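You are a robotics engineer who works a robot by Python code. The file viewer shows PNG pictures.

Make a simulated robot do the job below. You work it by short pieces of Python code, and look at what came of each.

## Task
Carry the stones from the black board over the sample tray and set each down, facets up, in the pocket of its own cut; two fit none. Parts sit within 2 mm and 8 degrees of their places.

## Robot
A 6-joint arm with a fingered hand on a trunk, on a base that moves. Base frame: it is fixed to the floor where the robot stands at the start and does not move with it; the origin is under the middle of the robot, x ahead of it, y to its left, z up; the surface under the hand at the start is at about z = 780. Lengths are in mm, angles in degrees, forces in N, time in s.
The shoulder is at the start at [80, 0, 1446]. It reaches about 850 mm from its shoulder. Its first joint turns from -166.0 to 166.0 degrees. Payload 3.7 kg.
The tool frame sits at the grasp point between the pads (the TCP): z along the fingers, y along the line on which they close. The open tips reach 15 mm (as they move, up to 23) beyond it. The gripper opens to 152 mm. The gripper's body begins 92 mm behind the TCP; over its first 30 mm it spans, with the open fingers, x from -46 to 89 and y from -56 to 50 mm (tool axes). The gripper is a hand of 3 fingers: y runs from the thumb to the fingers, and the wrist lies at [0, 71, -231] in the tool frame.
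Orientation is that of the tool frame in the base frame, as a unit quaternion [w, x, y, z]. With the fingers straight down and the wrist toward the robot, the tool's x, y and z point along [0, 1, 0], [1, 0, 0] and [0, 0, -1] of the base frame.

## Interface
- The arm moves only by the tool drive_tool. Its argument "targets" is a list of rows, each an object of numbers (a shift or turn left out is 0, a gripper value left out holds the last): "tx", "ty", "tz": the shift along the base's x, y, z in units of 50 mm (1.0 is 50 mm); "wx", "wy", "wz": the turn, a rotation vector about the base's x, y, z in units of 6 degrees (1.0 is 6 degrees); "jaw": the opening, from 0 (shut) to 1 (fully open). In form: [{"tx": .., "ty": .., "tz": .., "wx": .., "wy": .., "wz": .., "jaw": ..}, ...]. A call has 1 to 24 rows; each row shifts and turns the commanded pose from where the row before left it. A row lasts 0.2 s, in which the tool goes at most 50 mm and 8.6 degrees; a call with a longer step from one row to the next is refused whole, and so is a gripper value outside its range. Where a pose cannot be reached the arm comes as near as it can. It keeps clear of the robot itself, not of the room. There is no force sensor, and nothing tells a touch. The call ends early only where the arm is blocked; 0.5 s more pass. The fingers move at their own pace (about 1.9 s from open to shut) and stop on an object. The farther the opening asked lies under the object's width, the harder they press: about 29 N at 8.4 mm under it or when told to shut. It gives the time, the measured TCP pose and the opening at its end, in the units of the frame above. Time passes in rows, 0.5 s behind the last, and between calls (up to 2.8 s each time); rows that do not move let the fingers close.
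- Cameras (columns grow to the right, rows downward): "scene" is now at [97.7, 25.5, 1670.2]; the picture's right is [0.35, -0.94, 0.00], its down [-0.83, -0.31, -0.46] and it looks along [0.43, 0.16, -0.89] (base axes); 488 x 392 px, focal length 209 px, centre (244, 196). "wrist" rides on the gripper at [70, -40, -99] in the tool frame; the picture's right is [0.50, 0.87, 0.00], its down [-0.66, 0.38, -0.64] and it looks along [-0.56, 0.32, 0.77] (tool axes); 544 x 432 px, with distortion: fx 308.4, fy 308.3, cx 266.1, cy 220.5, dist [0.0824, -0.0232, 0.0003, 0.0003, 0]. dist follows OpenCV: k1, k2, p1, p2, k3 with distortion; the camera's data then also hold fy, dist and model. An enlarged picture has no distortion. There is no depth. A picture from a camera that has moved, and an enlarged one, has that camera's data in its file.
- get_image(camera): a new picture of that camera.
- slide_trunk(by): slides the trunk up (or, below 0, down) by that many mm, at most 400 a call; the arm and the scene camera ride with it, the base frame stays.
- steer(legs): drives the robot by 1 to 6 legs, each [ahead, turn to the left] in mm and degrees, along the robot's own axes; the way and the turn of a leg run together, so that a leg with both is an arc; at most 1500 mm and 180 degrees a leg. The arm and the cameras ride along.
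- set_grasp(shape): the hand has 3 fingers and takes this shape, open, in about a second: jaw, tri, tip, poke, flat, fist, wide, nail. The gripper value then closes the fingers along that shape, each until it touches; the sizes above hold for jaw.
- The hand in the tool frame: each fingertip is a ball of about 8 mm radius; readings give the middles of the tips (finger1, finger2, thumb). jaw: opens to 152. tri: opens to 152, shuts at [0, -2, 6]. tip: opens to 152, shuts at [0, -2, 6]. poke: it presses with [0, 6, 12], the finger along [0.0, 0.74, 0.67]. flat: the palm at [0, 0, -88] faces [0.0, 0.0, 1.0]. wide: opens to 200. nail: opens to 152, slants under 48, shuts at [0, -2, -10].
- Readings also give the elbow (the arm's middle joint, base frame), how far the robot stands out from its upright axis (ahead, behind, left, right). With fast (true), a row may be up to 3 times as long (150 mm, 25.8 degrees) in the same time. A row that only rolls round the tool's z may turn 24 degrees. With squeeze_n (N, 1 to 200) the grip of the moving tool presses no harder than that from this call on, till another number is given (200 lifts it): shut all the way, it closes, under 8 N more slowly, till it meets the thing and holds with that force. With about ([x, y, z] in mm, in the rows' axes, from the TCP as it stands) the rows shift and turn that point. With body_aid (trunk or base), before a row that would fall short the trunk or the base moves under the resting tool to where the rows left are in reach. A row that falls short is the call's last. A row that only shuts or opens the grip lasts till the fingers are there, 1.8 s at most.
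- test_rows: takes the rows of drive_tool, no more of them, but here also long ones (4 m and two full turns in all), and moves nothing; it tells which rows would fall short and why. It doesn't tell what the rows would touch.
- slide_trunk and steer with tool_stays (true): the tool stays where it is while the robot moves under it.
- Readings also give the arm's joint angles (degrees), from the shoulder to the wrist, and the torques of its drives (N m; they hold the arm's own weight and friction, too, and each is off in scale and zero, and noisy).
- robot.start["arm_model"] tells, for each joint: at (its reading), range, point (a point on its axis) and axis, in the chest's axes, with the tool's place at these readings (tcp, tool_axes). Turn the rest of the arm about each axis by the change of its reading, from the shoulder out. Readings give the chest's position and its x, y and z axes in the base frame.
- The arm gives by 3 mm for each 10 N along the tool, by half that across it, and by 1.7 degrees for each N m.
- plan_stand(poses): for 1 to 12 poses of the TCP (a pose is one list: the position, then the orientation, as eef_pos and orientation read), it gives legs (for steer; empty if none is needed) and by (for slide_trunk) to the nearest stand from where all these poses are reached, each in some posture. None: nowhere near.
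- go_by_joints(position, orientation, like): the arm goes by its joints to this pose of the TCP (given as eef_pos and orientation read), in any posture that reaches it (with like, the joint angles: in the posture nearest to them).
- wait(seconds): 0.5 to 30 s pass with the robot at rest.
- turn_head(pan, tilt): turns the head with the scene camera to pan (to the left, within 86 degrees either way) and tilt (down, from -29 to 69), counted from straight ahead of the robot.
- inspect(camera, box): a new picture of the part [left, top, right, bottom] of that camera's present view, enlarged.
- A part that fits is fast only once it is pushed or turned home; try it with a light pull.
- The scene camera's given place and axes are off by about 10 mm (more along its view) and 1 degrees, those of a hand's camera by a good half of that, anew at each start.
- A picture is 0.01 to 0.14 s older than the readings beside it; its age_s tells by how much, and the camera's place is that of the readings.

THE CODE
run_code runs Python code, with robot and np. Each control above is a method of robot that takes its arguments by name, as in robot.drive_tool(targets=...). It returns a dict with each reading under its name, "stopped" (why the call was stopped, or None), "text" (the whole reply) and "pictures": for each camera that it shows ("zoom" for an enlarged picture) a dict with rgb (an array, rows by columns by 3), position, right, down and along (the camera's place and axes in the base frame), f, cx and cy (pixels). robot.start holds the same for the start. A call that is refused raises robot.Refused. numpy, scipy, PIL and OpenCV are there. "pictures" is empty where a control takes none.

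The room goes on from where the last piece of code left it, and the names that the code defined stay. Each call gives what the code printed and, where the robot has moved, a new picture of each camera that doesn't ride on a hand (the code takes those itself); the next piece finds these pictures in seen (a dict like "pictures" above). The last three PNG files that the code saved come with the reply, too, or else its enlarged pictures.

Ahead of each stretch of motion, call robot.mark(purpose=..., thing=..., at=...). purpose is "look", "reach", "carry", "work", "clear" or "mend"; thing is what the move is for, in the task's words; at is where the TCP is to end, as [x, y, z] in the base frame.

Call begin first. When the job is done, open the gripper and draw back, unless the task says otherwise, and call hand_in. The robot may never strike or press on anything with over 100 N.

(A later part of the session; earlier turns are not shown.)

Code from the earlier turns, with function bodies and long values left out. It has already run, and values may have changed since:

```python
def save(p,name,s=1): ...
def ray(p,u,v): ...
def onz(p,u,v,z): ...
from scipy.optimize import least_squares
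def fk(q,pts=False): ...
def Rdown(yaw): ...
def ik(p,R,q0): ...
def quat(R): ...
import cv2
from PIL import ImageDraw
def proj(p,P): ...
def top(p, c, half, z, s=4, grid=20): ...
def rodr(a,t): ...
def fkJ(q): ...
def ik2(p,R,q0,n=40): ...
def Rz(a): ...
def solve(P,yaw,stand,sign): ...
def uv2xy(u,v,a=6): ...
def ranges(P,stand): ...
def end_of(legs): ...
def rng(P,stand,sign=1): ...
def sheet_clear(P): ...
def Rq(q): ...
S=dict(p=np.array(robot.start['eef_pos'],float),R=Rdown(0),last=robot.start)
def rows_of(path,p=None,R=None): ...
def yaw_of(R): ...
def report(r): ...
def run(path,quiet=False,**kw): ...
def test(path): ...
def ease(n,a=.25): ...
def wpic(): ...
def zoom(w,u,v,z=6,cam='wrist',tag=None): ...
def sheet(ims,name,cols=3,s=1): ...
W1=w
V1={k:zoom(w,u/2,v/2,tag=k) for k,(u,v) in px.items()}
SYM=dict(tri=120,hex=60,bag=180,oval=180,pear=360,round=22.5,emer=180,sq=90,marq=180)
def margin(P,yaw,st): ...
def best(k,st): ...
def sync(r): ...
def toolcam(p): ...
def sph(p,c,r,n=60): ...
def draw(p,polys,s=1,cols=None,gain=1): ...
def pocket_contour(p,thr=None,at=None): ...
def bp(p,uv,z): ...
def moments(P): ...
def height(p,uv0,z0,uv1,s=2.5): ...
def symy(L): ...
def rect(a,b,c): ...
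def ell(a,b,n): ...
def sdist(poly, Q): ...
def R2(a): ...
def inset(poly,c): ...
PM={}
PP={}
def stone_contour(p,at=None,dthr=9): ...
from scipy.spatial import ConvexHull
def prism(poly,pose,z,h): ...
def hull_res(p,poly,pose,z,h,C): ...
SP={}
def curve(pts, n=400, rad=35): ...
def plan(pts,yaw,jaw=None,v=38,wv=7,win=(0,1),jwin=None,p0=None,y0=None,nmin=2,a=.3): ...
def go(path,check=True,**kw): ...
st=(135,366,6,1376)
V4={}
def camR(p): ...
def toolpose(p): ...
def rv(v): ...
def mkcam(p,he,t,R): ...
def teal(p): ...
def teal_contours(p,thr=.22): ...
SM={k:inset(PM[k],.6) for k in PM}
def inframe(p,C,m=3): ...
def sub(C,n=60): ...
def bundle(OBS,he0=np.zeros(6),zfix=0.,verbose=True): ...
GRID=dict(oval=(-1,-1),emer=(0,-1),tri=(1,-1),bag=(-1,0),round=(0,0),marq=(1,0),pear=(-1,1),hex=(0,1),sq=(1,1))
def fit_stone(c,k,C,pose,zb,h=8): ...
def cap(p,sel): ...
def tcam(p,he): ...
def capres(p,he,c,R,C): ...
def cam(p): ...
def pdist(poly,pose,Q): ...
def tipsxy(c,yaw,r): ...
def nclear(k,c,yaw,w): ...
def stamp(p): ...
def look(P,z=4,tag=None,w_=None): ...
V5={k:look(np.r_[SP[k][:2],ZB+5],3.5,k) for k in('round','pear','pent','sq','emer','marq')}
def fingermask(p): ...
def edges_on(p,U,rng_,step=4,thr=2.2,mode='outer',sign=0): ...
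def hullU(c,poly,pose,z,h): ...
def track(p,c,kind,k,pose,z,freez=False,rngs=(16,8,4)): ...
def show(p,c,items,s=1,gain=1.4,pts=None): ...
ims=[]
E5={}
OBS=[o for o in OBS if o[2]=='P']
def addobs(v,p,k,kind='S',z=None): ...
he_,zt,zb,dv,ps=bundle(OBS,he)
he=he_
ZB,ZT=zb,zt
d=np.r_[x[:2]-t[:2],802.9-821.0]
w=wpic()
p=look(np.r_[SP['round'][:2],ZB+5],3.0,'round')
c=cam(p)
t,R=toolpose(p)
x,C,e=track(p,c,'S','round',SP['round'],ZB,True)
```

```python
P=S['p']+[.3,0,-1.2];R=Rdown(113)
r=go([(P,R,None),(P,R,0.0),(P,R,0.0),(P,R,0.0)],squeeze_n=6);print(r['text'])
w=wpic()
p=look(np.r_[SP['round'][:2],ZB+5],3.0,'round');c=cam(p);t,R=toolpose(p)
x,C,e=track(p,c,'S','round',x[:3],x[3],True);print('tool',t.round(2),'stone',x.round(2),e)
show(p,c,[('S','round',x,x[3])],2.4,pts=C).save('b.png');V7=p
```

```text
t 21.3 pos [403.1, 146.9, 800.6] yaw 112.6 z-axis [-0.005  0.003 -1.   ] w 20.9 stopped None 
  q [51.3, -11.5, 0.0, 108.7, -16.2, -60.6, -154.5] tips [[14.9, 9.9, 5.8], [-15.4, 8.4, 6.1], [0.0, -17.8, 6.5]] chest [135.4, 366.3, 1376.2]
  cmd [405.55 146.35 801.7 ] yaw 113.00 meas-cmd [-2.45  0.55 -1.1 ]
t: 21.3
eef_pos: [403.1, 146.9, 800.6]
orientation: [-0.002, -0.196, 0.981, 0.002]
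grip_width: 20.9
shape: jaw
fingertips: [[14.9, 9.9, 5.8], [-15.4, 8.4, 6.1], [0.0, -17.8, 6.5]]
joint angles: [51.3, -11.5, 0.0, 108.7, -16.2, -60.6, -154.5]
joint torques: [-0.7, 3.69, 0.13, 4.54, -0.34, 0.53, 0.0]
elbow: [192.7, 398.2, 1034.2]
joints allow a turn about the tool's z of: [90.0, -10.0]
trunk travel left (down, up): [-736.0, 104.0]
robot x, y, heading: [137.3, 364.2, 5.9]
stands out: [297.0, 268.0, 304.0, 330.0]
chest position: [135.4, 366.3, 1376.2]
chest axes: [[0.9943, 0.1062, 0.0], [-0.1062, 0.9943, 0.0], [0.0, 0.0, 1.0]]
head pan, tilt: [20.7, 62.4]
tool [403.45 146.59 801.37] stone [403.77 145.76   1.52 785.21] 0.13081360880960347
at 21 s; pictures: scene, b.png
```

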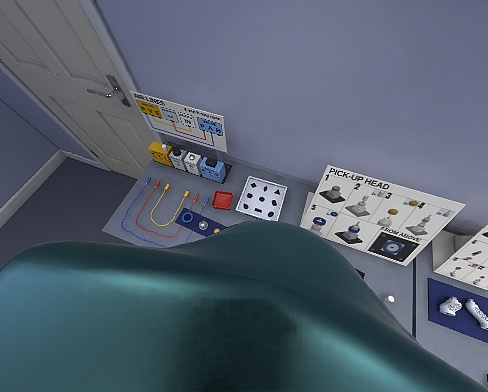

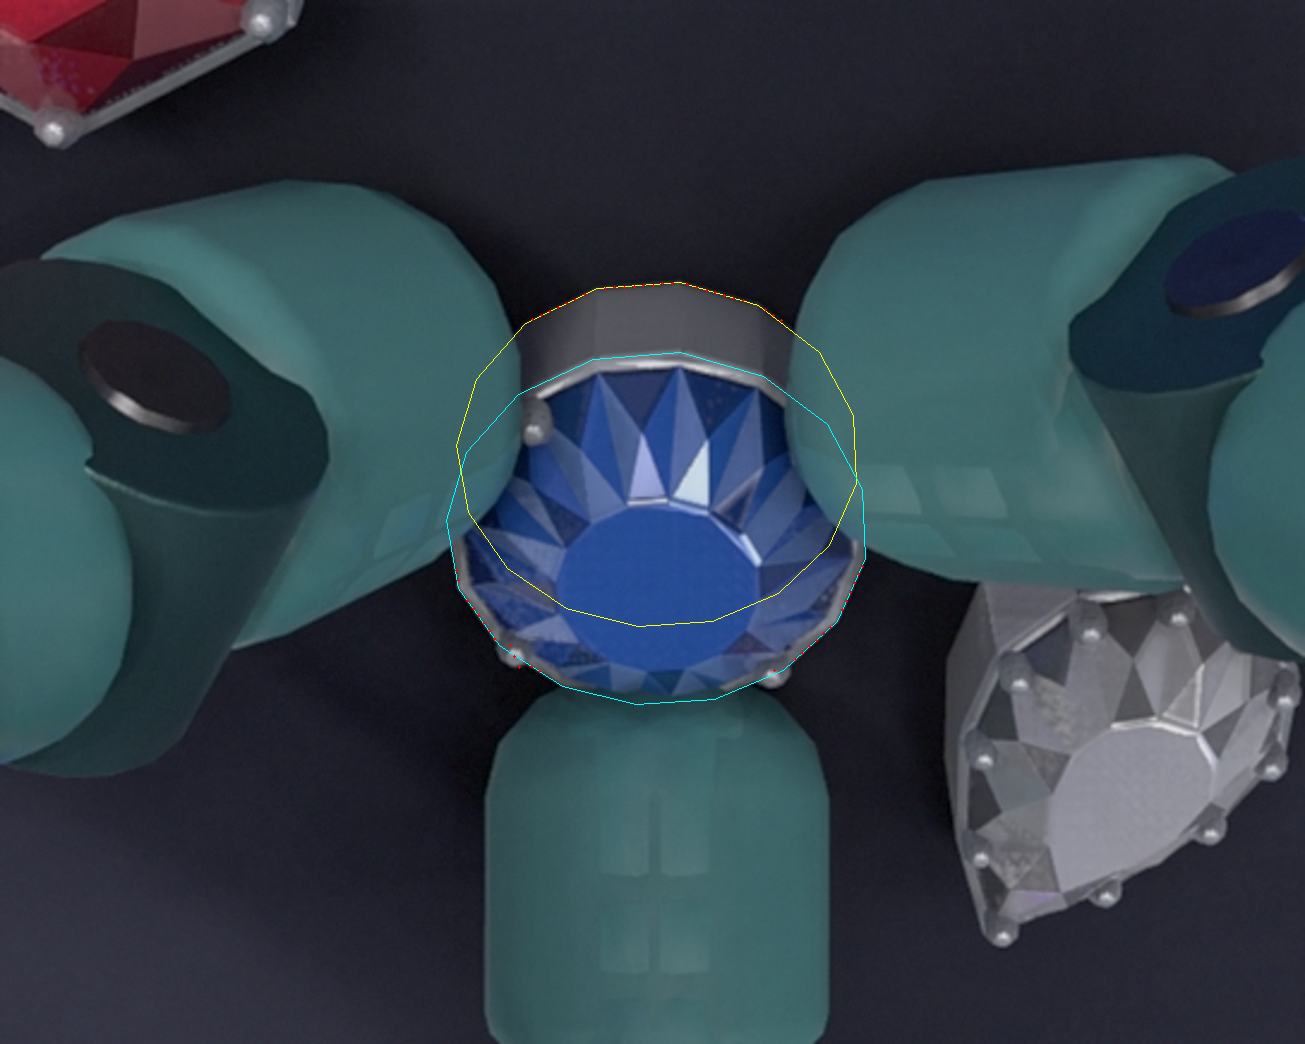

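```python
def inhand(p,k,g0,rngs=(14,7,4),free=(1,1,1,1,1,1),wt=None):
    # g=(x,y,z of the bottom centre in tool frame; angle rel. to yaw; two tilts), fitted in a level frame with the tool at origin, yaw 0
    R=Rdown(0);c=mkcam(p,he,np.zeros(3),R);x=np.array(g0,float);wt=np.array([.05,.05,.3,.05,.5,.5]) if wt is None else wt
    def V(x):
        b,t=prism(SM[k],np.r_[0,0,x[3]],0,8);return (np.vstack([b,t])-[0,0,8])@rv([x[4],x[5],0]).T+[0,0,8]+x[:3]
    def HU(x): U=proj(c,V(x));return U[ConvexHull(U).vertices]
    for r_ in rngs:
        C=edges_on(p,HU(x),r_,step=3)
        s=least_squares(lambda y:np.r_[sdist(HU(y),C),(y-g0)*wt],x,loss='cauchy',f_scale=max(.5,r_/7));x=s.x
    n=len(SM[k]);U=proj(c,V(x));im=draw(p,[U[:n],U[n:]],2.4,[(255,255,0),(0,255,255)],1.4);d=ImageDraw.Draw(im)
    for u,v in C*2.4:d.ellipse([u-1,v-1,u+1,v+1],fill=(255,0,0))
    return x,len(C),float(np.median(abs(s.fun[:len(C)]))),im
def handpic(z=3.0): return zoom(W1,263,183,z,tag='hand')
G=dict()
g,n,e,im=inhand(V7,'round',[0,0,-16.1,1.5-112.6,0,0]);print('on board',g.round(2),n,e)
robot.mark(purpose='carry',thing='round stone',at=[616,500,808])
r=go(plan([S['p']+[0,0,28]],113,v=8))
p=handpic();g2,n,e,im=inhand(p,'round',g);print('lifted',g2.round(2),n,e);im.save('a.png');G['round']=g2
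```

```text
on board [-9.100e-01  4.000e-02 -1.605e+01 -1.112e+02  5.000e-02  9.400e-01] 65 0.10636209527280016
t 22.8 pos [404.7, 146.2, 830.0] yaw 112.6 z-axis [-0.005  0.003 -1.   ] w 20.9 stopped None 
  q [51.2, -11.3, 0.0, 114.5, -15.4, -66.4, -156.3] tips [[14.9, 9.9, 5.8], [-15.4, 8.4, 6.1], [0.0, -17.8, 6.5]] chest [135.4, 366.3, 1376.2]
  cmd [405.55 146.35 829.7 ] yaw 113.00 meas-cmd [-0.85 -0.15  0.3 ]
lifted [  -0.99    0.14  -16.01 -111.08   -0.12    0.79] 67 0.08679405761647985
at 23 s; pictures: scene, a.png
```

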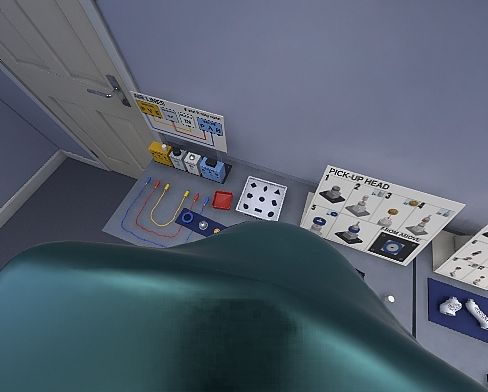

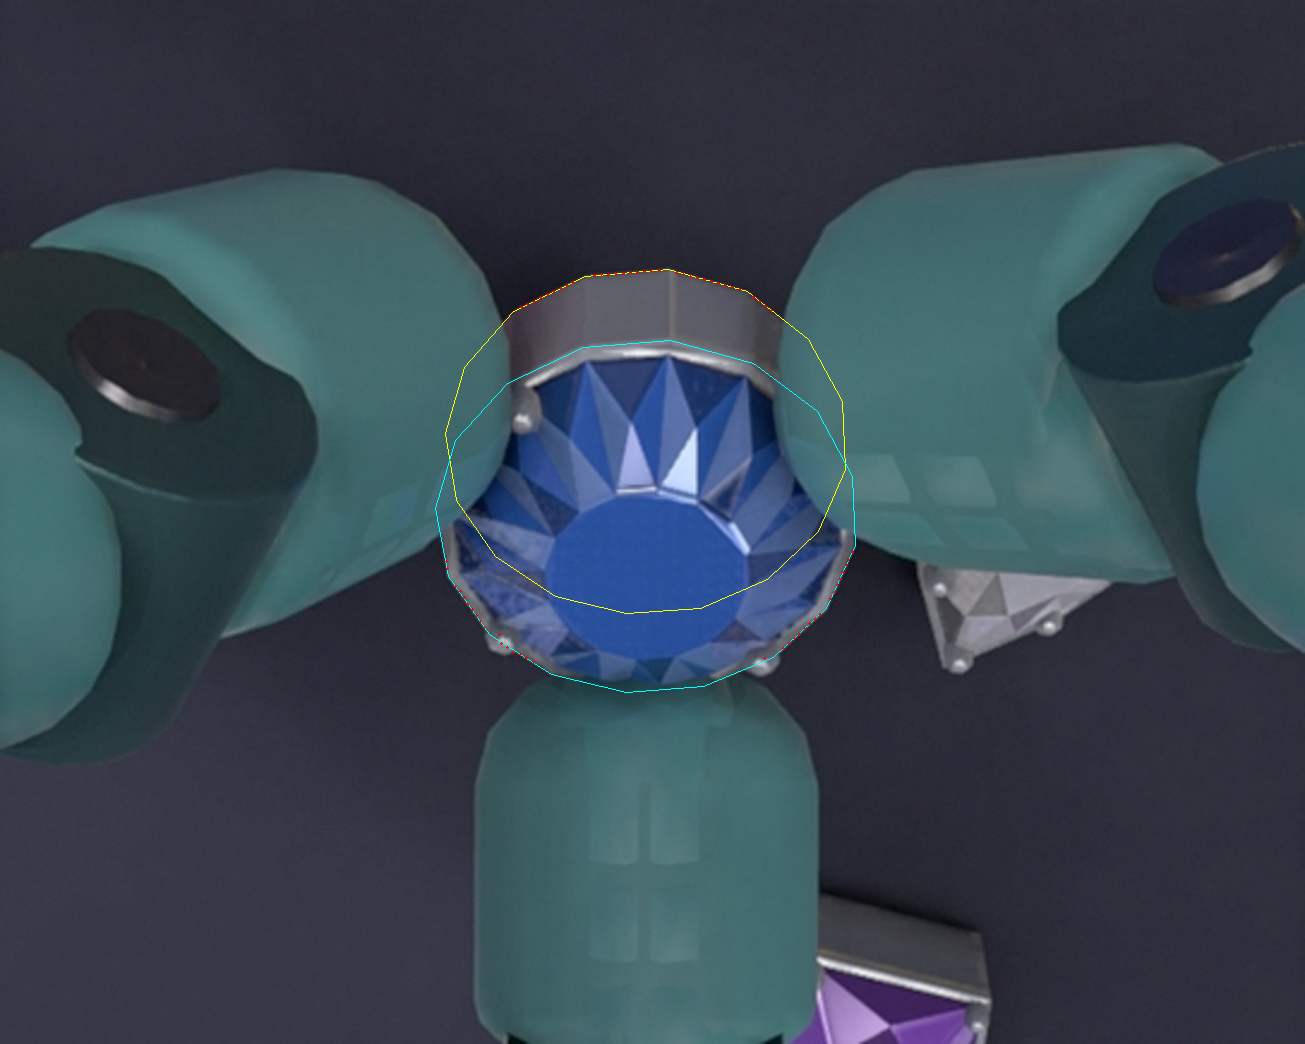

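```python
def sheet_clear(P):
    o=np.array([563,304,784.]);e1=np.array([0.104,-0.9946,0]);e2=np.array([155*.9946,155*.104,255]);L2=np.linalg.norm(e2);e2=e2/L2
    d=np.asarray(P)-o;a=np.clip(d@e1,0,420);b=np.clip(d@e2,0,L2)
    return np.linalg.norm(d-a[...,None]*e1-b[...,None]*e2,axis=-1)
HS=[([0,0,-115],58),([62,-35,-108],26),([0,25,-177],55),([0,71,-231],65)]+[([r_*np.cos(a),r_*np.sin(a),z],R_) for a in np.radians([30,150,270]) for r_,z,R_ in[(26,5,11),(42,-18,14),(58,-48,17),(45,-80,17)]]
HC=np.array([h[0] for h in HS],float);HR=np.array([h[1] for h in HS])
def pathclear(path):
    cs=[];cw=[]
    for it in path:
        H=it[0]+HC@it[1].T;cs.append((sheet_clear(H)-HR).min());cw.append((812-(H[:,0]*.9946+H[:,1]*.104)-HR).min())
    return 'sheet %.0f wall %.0f'%(min(cs),min(cw))
def place_pose(k,g,yawnear,zbot):
    yaw=PP[k][2]-g[3];yaw+=SYM[k]*np.round((yawnear-yaw)/SYM[k])
    return np.r_[PP[k][:2]-R2(yaw)@g[:2],zbot-g[2]],yaw
ZS=ZT+.7
FILLED=set()
def traypose(keys=None,z=3.5,savefig='b.png',add=None):
    global w
    w=stamp(wpic());t0_,R0_=toolpose(w);c0=cam(w);pics=[]
    for k in (keys or [k for k in GRID if k not in FILLED]):
        u,v=proj(c0,np.r_[PP[k][:2],ZT])
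        if -10<u<554 and -10<v<442 and (np.r_[PP[k][:2],ZT]-c0['position'])@c0['along']>50: pics.append((k,zoom(w,u,v,z,tag='P'+k)))
    x=np.zeros(6)
    def cm(p,x): return mkcam(p,he,t0_+x[:3],rv(x[3:])@R0_)
    for r_ in (18,8,4):
        E=[]
        for k,p in pics:
            c=cm(p,x);C=edges_on(p,hullU(c,PM[k],PP[k],ZT,0),r_,mode='max',sign=1,thr=7)
            if len(C):
                Q=bp(c,C,ZT);Ql=(Q[:,:2]-PP[k][:2])@R2(PP[k][2]);e_=np.roll(PM[k],-1,0)-PM[k];n=np.stack([e_[:,1],-e_[:,0]],1);n/=np.linalg.norm(n,axis=1)[:,None]
                nn=n[(Ql@n.T-(PM[k]*n).sum(1)).argmax(1)]@R2(PP[k][2]).T;d=c['position']-Q
                C=C[(d[:,:2]*nn).sum(1)/d[:,2]<.85]
            E.append(C)
        def f(x): return np.concatenate([sdist(hullU(cm(p,x),PM[k],PP[k],ZT,0),C) for (k,p),C in zip(pics,E) if len(C)>8]+[x[:3]*.3,x[3:5]*8,x[5:]*4])
        s=least_squares(f,x,loss='cauchy',f_scale=max(.5,r_/7));x=s.x
    print('tray fit',x.round(2),{k:len(C) for (k,p),C in zip(pics,E)},'res',np.median(abs(s.fun)).round(2))
    if savefig: sheet([show(p,cm(p,x),[('P',k,PP[k],ZT)],pts=C,gain=1.1) for (k,p),C in zip(pics,E)],savefig,3,.8)
    if add is not None:
        for (k,p),C in zip(pics,E):
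            if len(C)>40: OBS.append((add,p,'P',k,sub(C,40)))
    return t0_+x[:3],rv(x[3:])@R0_
def stone_world(g,t,R):
    M=R@Rdown(0).T;return t+M@g[:3],yaw_of(R)+g[3]
def place_err(k,g,t,R):
    P,a=stone_world(g,t,R);da=(PP[k][2]-a+SYM[k]/2)%SYM[k]-SYM[k]/2
    print('stone-pocket: dx %.2f dy %.2f, bottom over surface %.2f, turn needed %.2f'%(*(P[:2]-PP[k][:2]),P[2]-ZS,da),'tilt',np.degrees(R[:2,2]).round(2));return PP[k][:2]-P[:2],P[2]-ZS,da
P,yaw=place_pose('round',G['round'],125,ZS+9);print(P,yaw,margin(P,yaw,st),margin(P,yaw+22.5,st))
OFF=np.array([-1.2,-.2,0])
path=plan([(420,185,850),(560,440,850),np.r_[P[:2]-OFF[:2],842],P-OFF],yaw,win=(.1,.85));print(len(path),pathclear(path))
r=go(path)
t,R=traypose(add=8);save(w,'a.png',2)
p=handpic();g,n,e,im=inhand(p,'round',G['round']);print(g.round(2),n,e);im.save('c.png')
place_err('round',G['round'],t,R);place_err('round',g,t,R)
```

```text
[615.62074036 501.07139858 820.02511582] 119.0590317613035 18.891275162648938 31.28462371954484
15 sheet 52 wall 88
t 26.4 pos [614.1, 501.0, 819.3] yaw 118.9 z-axis [-0.002 -0.    -1.   ] w 20.8 stopped None 
  q [-21.1, 19.8, 0.0, 74.3, -39.9, -92.1, -93.9] tips [[14.9, 9.9, 5.8], [-15.1, 8.8, 5.9], [0.0, -17.8, 6.5]] chest [135.3, 366.4, 1376.2]
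  cmd [616.82 501.27 820.03] yaw 119.06 meas-cmd [-2.72 -0.27 -0.73]
tray fit [ 0.12 -0.03  0.23 -0.01 -0.11  0.  ] {'emer': 206, 'tri': 121, 'bag': 200, 'round': 40, 'marq': 63, 'pear': 0, 'hex': 91, 'sq': 26} res 0.15
[  -3.85    3.97   -7.73 -107.76    2.1    -7.88] 54 0.13540222632514087
stone-pocket: dx -0.36 dy 0.69, bottom over surface 8.29, turn needed 0.17 tilt [0.02 0.03]
stone-pocket: dx -2.34 dy -3.66, bottom over surface 16.57, turn needed -3.16 tilt [0.02 0.03]
at 26 s; pictures: scene, b.png, a.png, c.png
```

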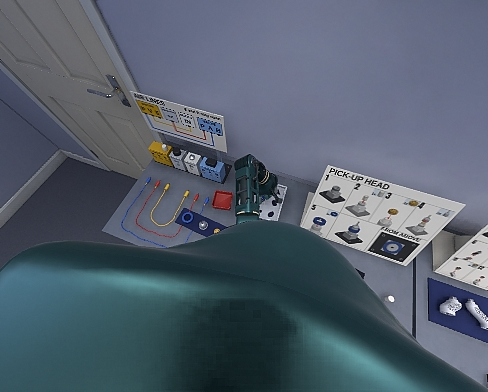

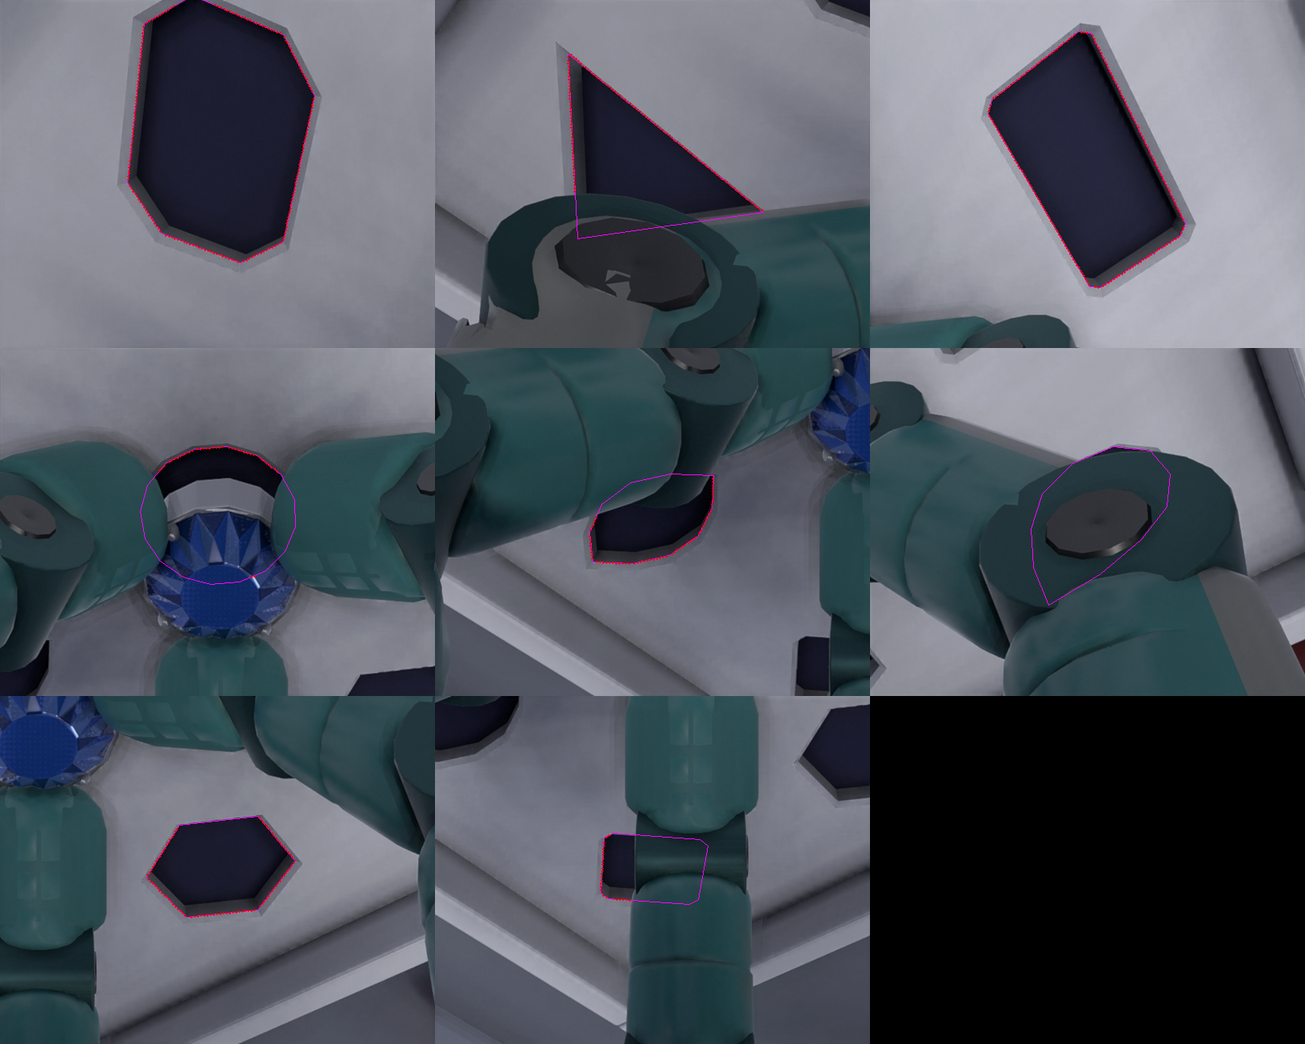

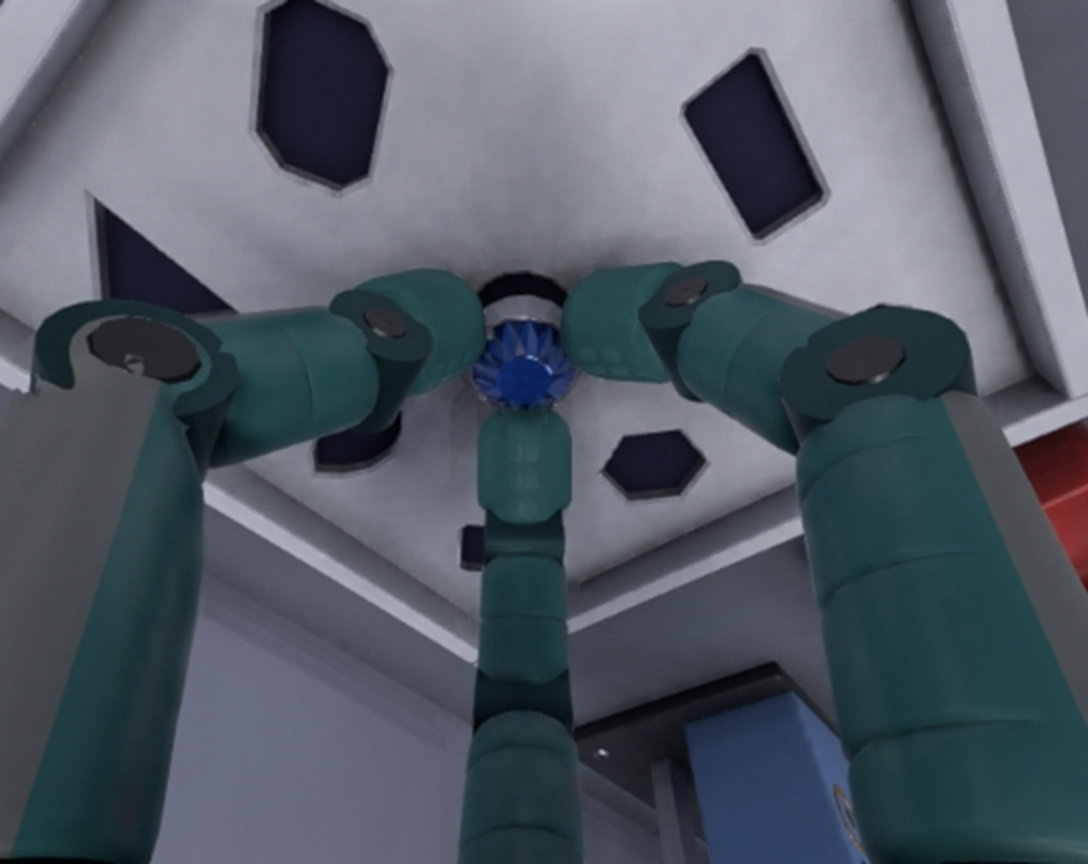

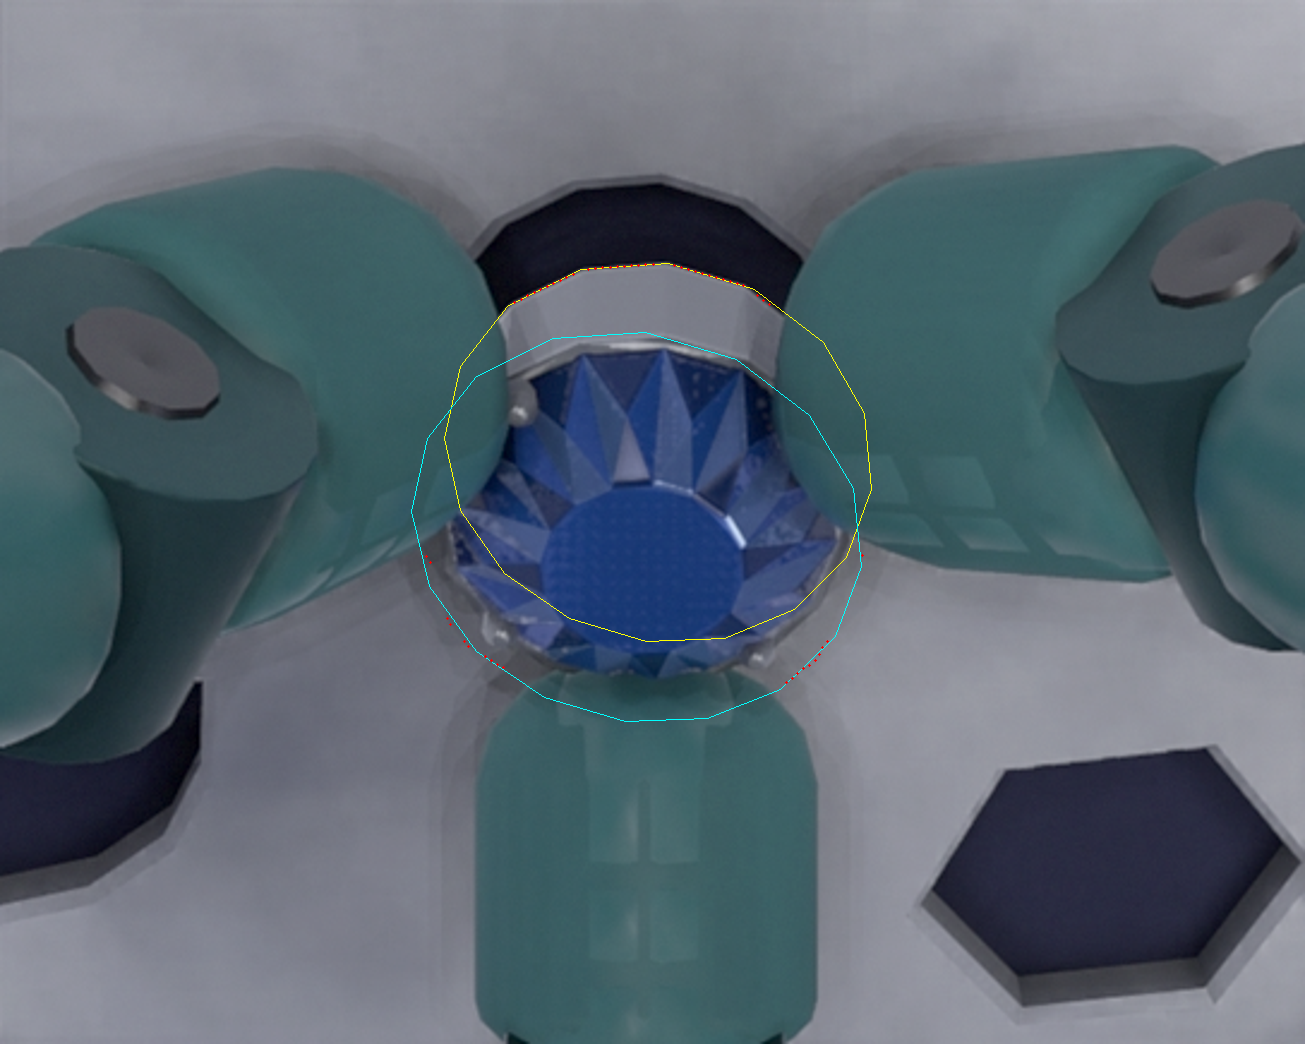

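```python
g=G['round'].copy();g[2]=-16.8
dxy,hz,da=place_err('round',g,t,R)
r=go(plan([S['p']+np.r_[dxy,-(hz-1.5)]],S['yaw'],v=4),check=False)
t,R=traypose(keys=['emer','tri','bag','marq','hex'],savefig=None)
dxy,hz,da=place_err('round',g,t,R)
p=handpic();P,a=stone_world(g,t,R);c=mkcam(p,he,t,R)
show(p,c,[('S','round',np.r_[P[:2],a],P[2]),('P','round',PP['round'],ZT)],2.4).save('a.png')
if np.linalg.norm(dxy)<.9:
    r=go(plan([S['p']+np.r_[dxy,-(t[2]-ZS-15.2)]],S['yaw'],v=2),check=False)
    t,R=traypose(keys=['emer','tri','bag','marq','hex'],savefig=None)
    dxy,hz,da=place_err('round',g,t,R);print('tcp over surface',t[2]-ZS)
    p=handpic();P,a=stone_world(g,t,R);c=mkcam(p,he,t,R)
    show(p,c,[('S','round',np.r_[P[:2],a],P[2]),('P','round',PP['round'],ZT)],2.4).save('b.png')
```

```text
stone-pocket: dx -0.36 dy 0.69, bottom over surface 7.50, turn needed 0.17 tilt [0.02 0.03]
t 27.3 pos [614.3, 498.8, 813.0] yaw 118.9 z-axis [ 0.  0. -1.] w 20.8 stopped None 
  q [-21.0, 19.9, 0.0, 72.8, -39.9, -90.9, -93.2] tips [[14.9, 9.9, 5.8], [-15.1, 8.8, 5.9], [0.0, -17.8, 6.5]] chest [135.5, 366.3, 1376.2]
  cmd [617.19 500.58 814.02] yaw 119.06 meas-cmd [-2.89 -1.78 -1.02]
tray fit [ 0.68  1.91  0.   -0.01 -0.05 -0.02] {'emer': 224, 'tri': 108, 'bag': 207, 'marq': 86, 'hex': 93} res 0.14
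stone-pocket: dx 0.48 dy -0.19, bottom over surface 1.60, turn needed 0.17 tilt [0.02 0.05]
t 28.2 pos [616.0, 499.9, 812.9] yaw 118.9 z-axis [ 0.  0. -1.] w 20.9 stopped None 
  q [-21.0, 20.0, 0.0, 72.3, -39.9, -90.6, -92.9] tips [[14.9, 9.9, 5.8], [-15.1, 8.8, 5.9], [0.0, -17.8, 6.5]] chest [135.4, 365.9, 1375.1]
  cmd [616.71 500.77 810.82] yaw 119.06 meas-cmd [-0.71 -0.87  2.08]
tray fit [-0.14  0.36 -0.44 -0.04 -0.09  0.  ] {'emer': 227, 'tri': 107, 'bag': 207, 'marq': 92, 'hex': 94} res 0.14
stone-pocket: dx 0.33 dy -0.22, bottom over surface 0.18, turn needed 0.18 tilt [0.09 0.01]
tcp over surface 16.975196245395182
at 28 s; pictures: scene, a.png, b.png
```

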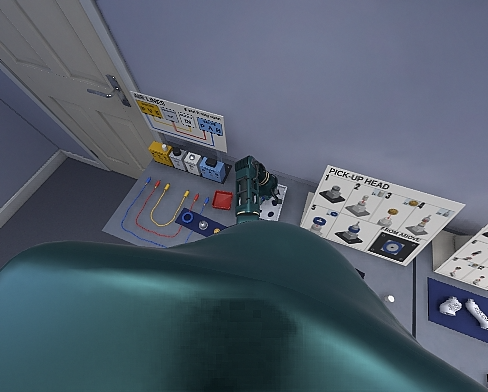

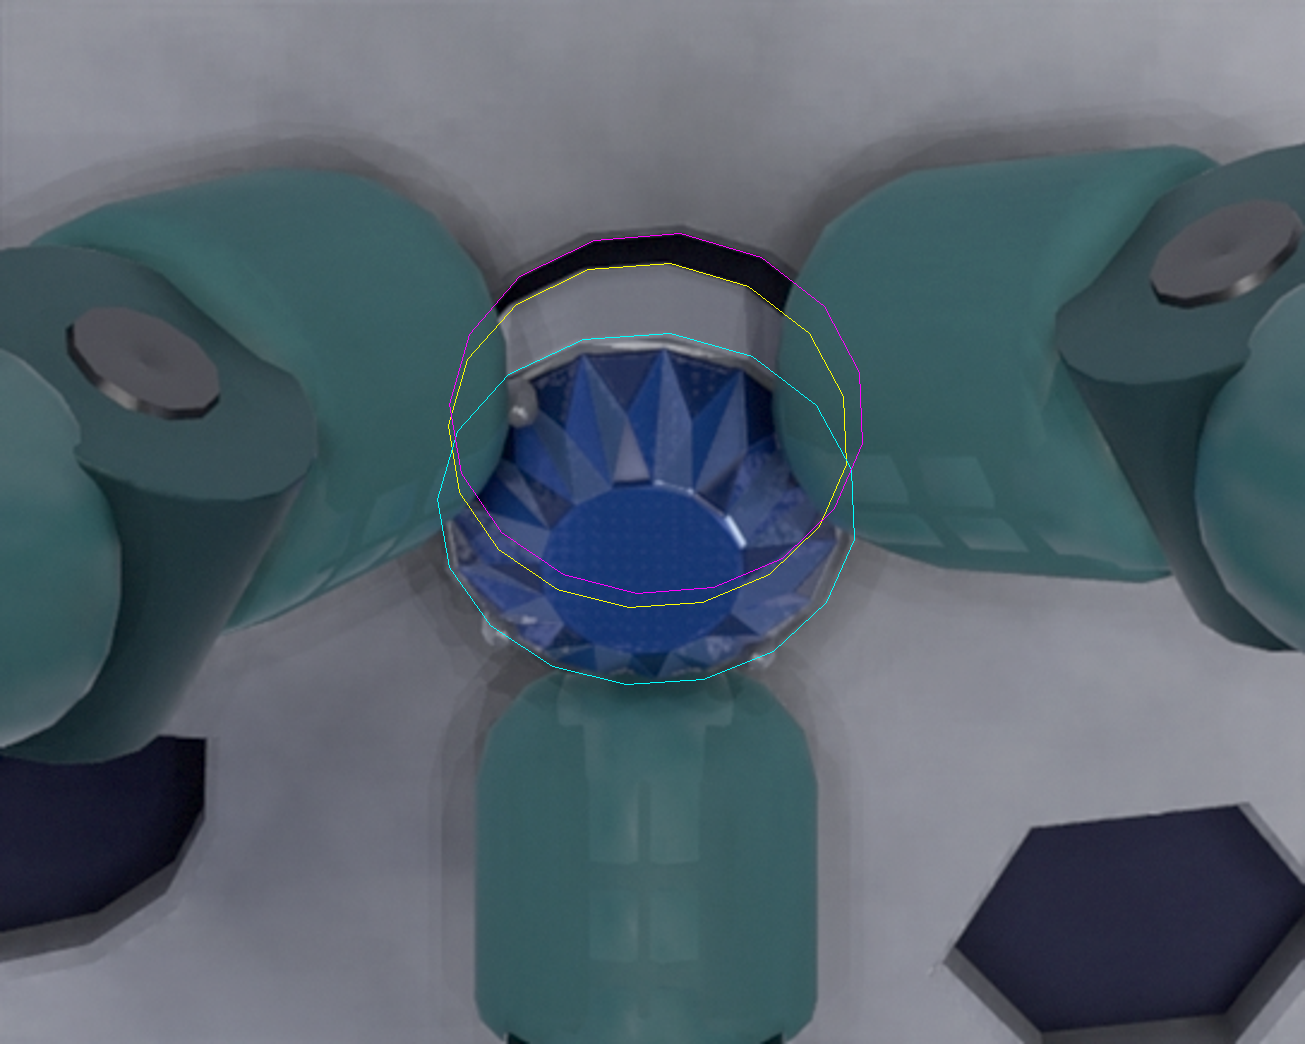

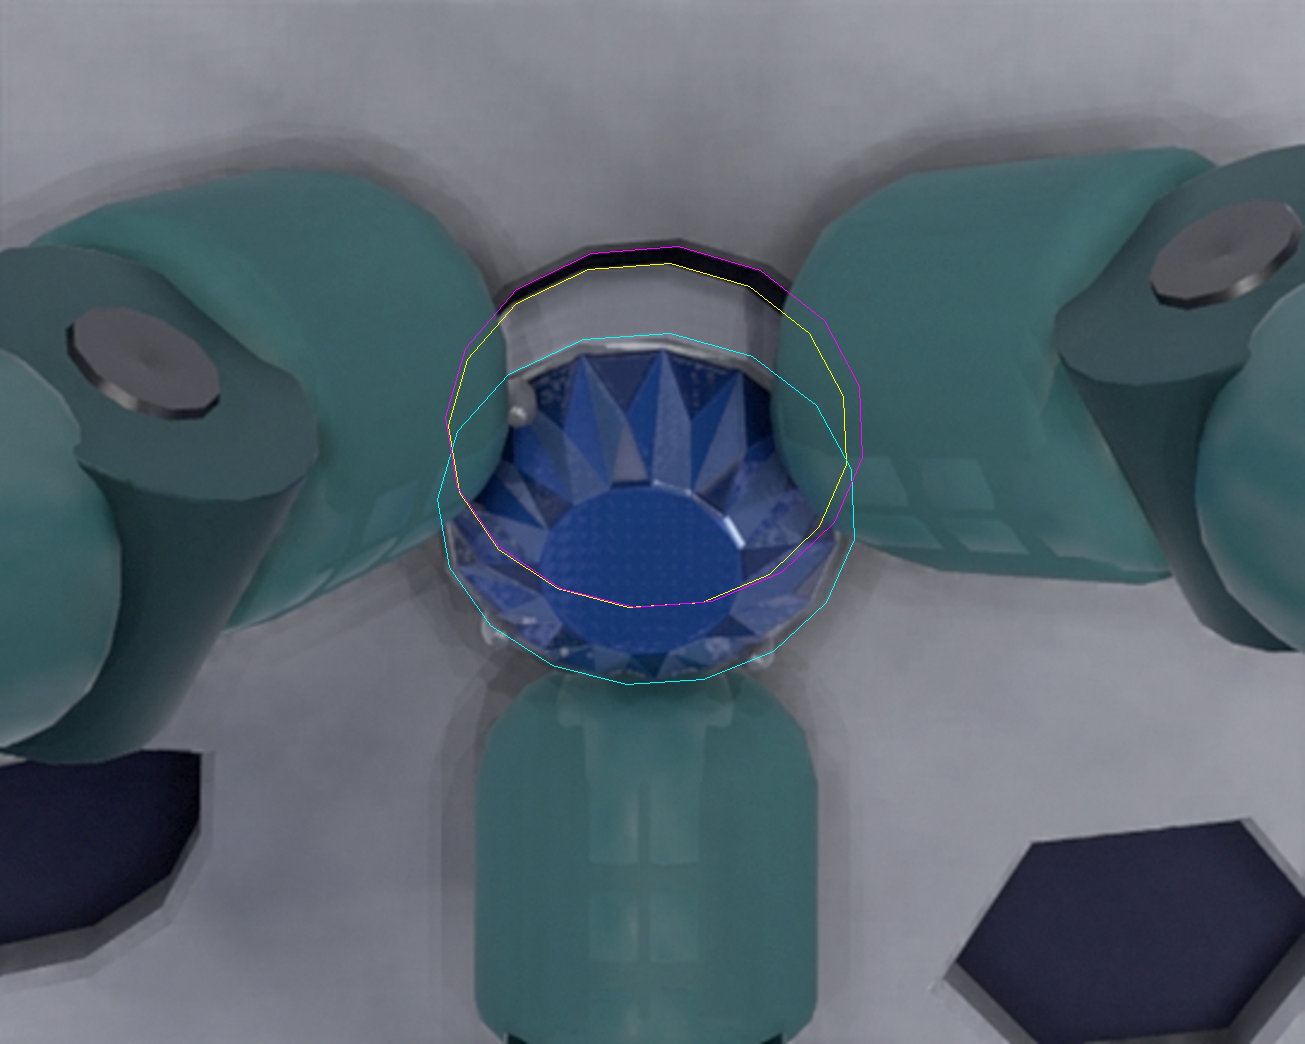

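```python
print(S['last']['text'])
p=handpic(5.5);c=mkcam(p,he,t,R);P,a=stone_world(g,t,R)
draw(p,[],2.4,gain=1.6).save('a.png')
t2,R2_=traypose(keys=['emer','tri','bag','marq','hex'],savefig=None);print(t2-t)
for q_,tq in [([-0.9,50.3,0,24.9,0.6,-115.2,0.9],14.77),([-24.8,5.4,0,108.1,-42.4,-107.7,-105.6],6.86),([51.3,-11.5,0,108.7,-16.2,-60.6,-154.5],3.69),(S['last']['joint angles'],S['last']['joint torques'][1])]:
    pp,RR,J,Pj=fkJ(np.array(q_));az=np.radians(-q_[0]);e=np.array([np.cos(az),np.sin(az),0])
    print(((Pj[[2,4]]-Pj[1])@e).round(),((pp+RR@[0,0,-120]-Pj[1])@e).round(),tq)
```

```text
t: 28.2
eef_pos: [616.0, 499.9, 812.9]
orientation: [0.0, -0.249, 0.968, 0.0]
grip_width: 20.9
shape: jaw
fingertips: [[14.9, 9.9, 5.8], [-15.1, 8.8, 5.9], [0.0, -17.8, 6.5]]
joint angles: [-21.0, 20.0, 0.0, 72.3, -39.9, -90.6, -92.9]
joint torques: [-0.8, 9.17, 0.06, 3.64, -0.46, 0.05, 0.0]
elbow: [347.7, 440.8, 1067.1]
joints allow a turn about the tool's z of: [70.0, -70.0]
trunk travel left (down, up): [-736.0, 104.0]
robot x, y, heading: [137.3, 364.2, 5.9]
stands out: [544.0, 268.0, 304.0, 304.0]
chest position: [135.4, 365.9, 1375.1]
chest axes: [[0.9943, 0.1062, 0.0004], [-0.1062, 0.9943, 0.0], [-0.0004, -0.0001, 1.0]]
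head pan, tilt: [20.7, 62.4]
tray fit [-0.14  0.36 -0.44 -0.04 -0.09  0.  ] {'emer': 227, 'tri': 107, 'bag': 207, 'marq': 92, 'hex': 94} res 0.14
[ 3.20651732e-05 -8.28145019e-05  6.02569799e-07]
[285. 529.] 458.0 14.77
[ 67. 321.] 321.0 6.86
[-34. 230.] 295.0 3.69
[150. 413.] 415.0 9.17
at 28 s; pictures: a.png
```

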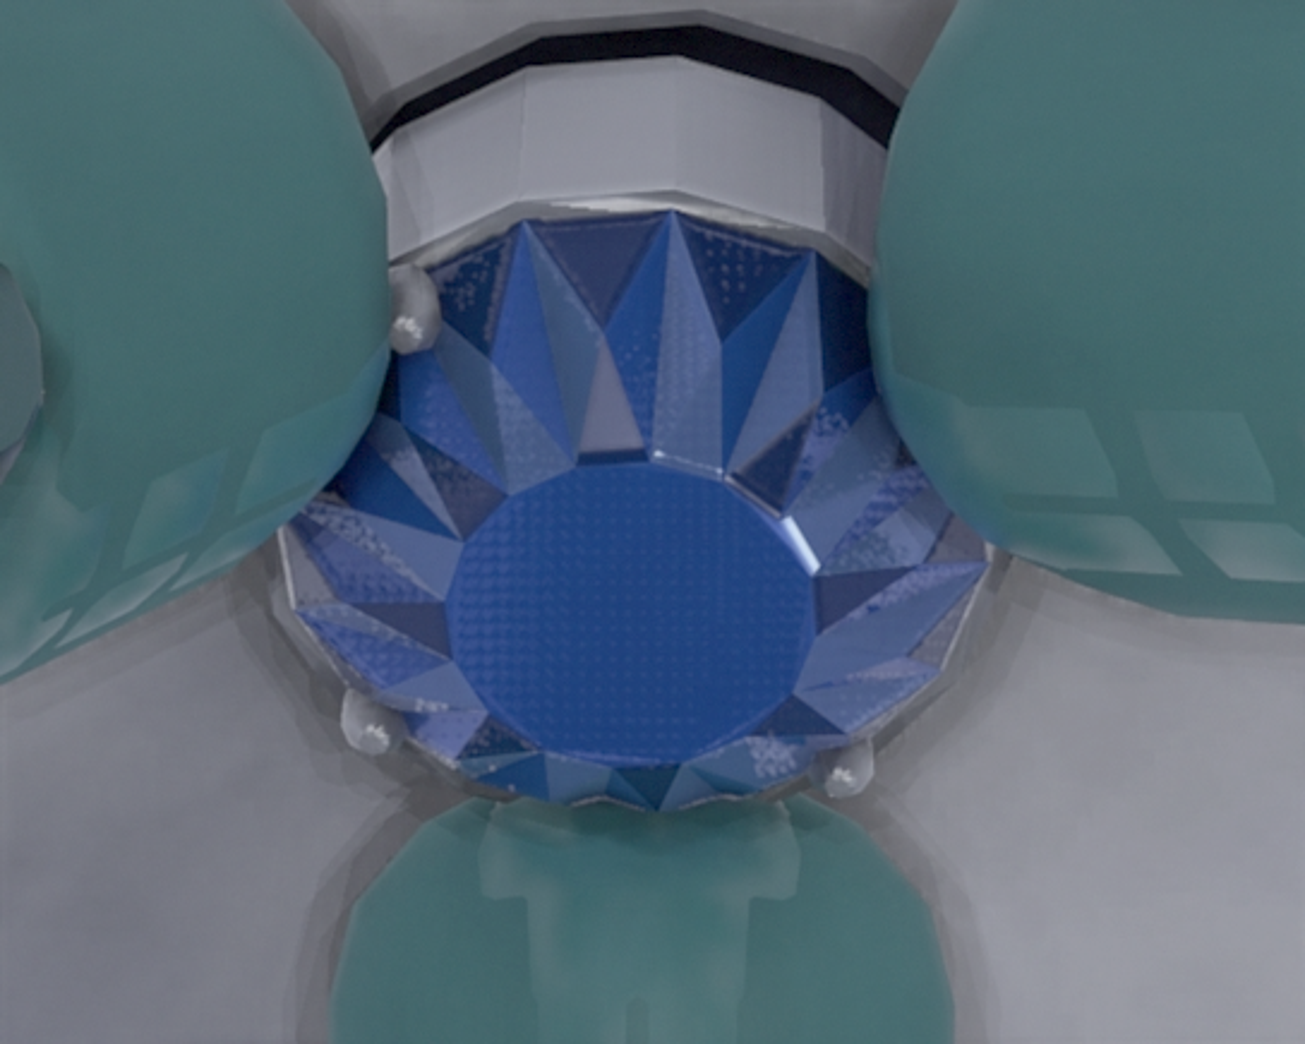

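```python
robot.mark(purpose='clear',thing='round stone',at=[616,500,835])
P=S['p']+[-.1,.1,1.0];Rr=S['R']
r=go([(P,Rr,29/152),(P,Rr,None),(P,Rr,None)],check=False);print(r['joint torques'])
t,R=traypose(keys=['emer','tri','bag','marq','hex'],savefig=None);print('tcp over surface',t[2]-ZS)
p=handpic();c=mkcam(p,he,t,R)
show(p,c,[('S','round',PP['round'],ZS-4),('P','round',PP['round'],ZT)],2.4).save('a.png')
r=go(plan([S['p']+[0,0,24]],S['yaw'],v=10),check=False);print(r['joint torques'])
t,R=traypose(keys=['emer','tri','bag','marq','hex','oval'],savefig=None)
u,v=proj(mkcam(w,he,t,R),np.r_[PP['round'][:2],ZS+2]);p=zoom(w,u,v,4.5);c=mkcam(p,he,t,R)
show(p,c,[('S','round',PP['round'],ZS-4),('P','round',PP['round'],ZT)],2.4).save('b.png');draw(p,[],2.4,gain=1.3).save('c.png');PR=(p,c)
```

```text
t 29.3 pos [615.9, 500.0, 812.6] yaw 118.9 z-axis [ 0.  0. -1.] w 30.1 stopped None 
  q [-21.0, 19.9, 0.0, 72.3, -39.9, -90.6, -92.9] tips [[18.2, 11.0, 4.8], [-18.3, 11.5, 4.8], [-0.2, -22.3, 4.4]] chest [135.6, 366.0, 1375.0]
  cmd [616.61 500.87 811.82] yaw 119.06 meas-cmd [-0.71 -0.87  0.78]
[-0.69, 9.29, 0.1, 3.27, -0.53, 0.01, 0.0]
tray fit [-0.1   0.38 -0.45 -0.04 -0.08  0.  ] {'emer': 227, 'tri': 95, 'bag': 208, 'marq': 103, 'hex': 94} res 0.14
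tcp over surface 16.71819818927156
t 30.4 pos [615.0, 500.1, 835.9] yaw 118.9 z-axis [ 0.  0. -1.] w 28.4 stopped None 
  q [-21.0, 19.6, 0.0, 78.2, -40.1, -94.8, -96.4] tips [[18.9, 11.7, 6.0], [-19.2, 10.9, 6.3], [-0.2, -22.3, 6.8]] chest [135.1, 366.7, 1376.0]
  cmd [616.61 500.87 835.82] yaw 119.06 meas-cmd [-1.61 -0.77  0.08]
[-0.76, 10.03, 0.09, 3.9, -0.62, -0.03, -0.04]
tray fit [ 0.79  0.82  0.34 -0.01 -0.03  0.02] {'emer': 165, 'tri': 176, 'bag': 184, 'marq': 49, 'hex': 108} res 0.12
at 30 s; pictures: scene, a.png, b.png, c.png
```

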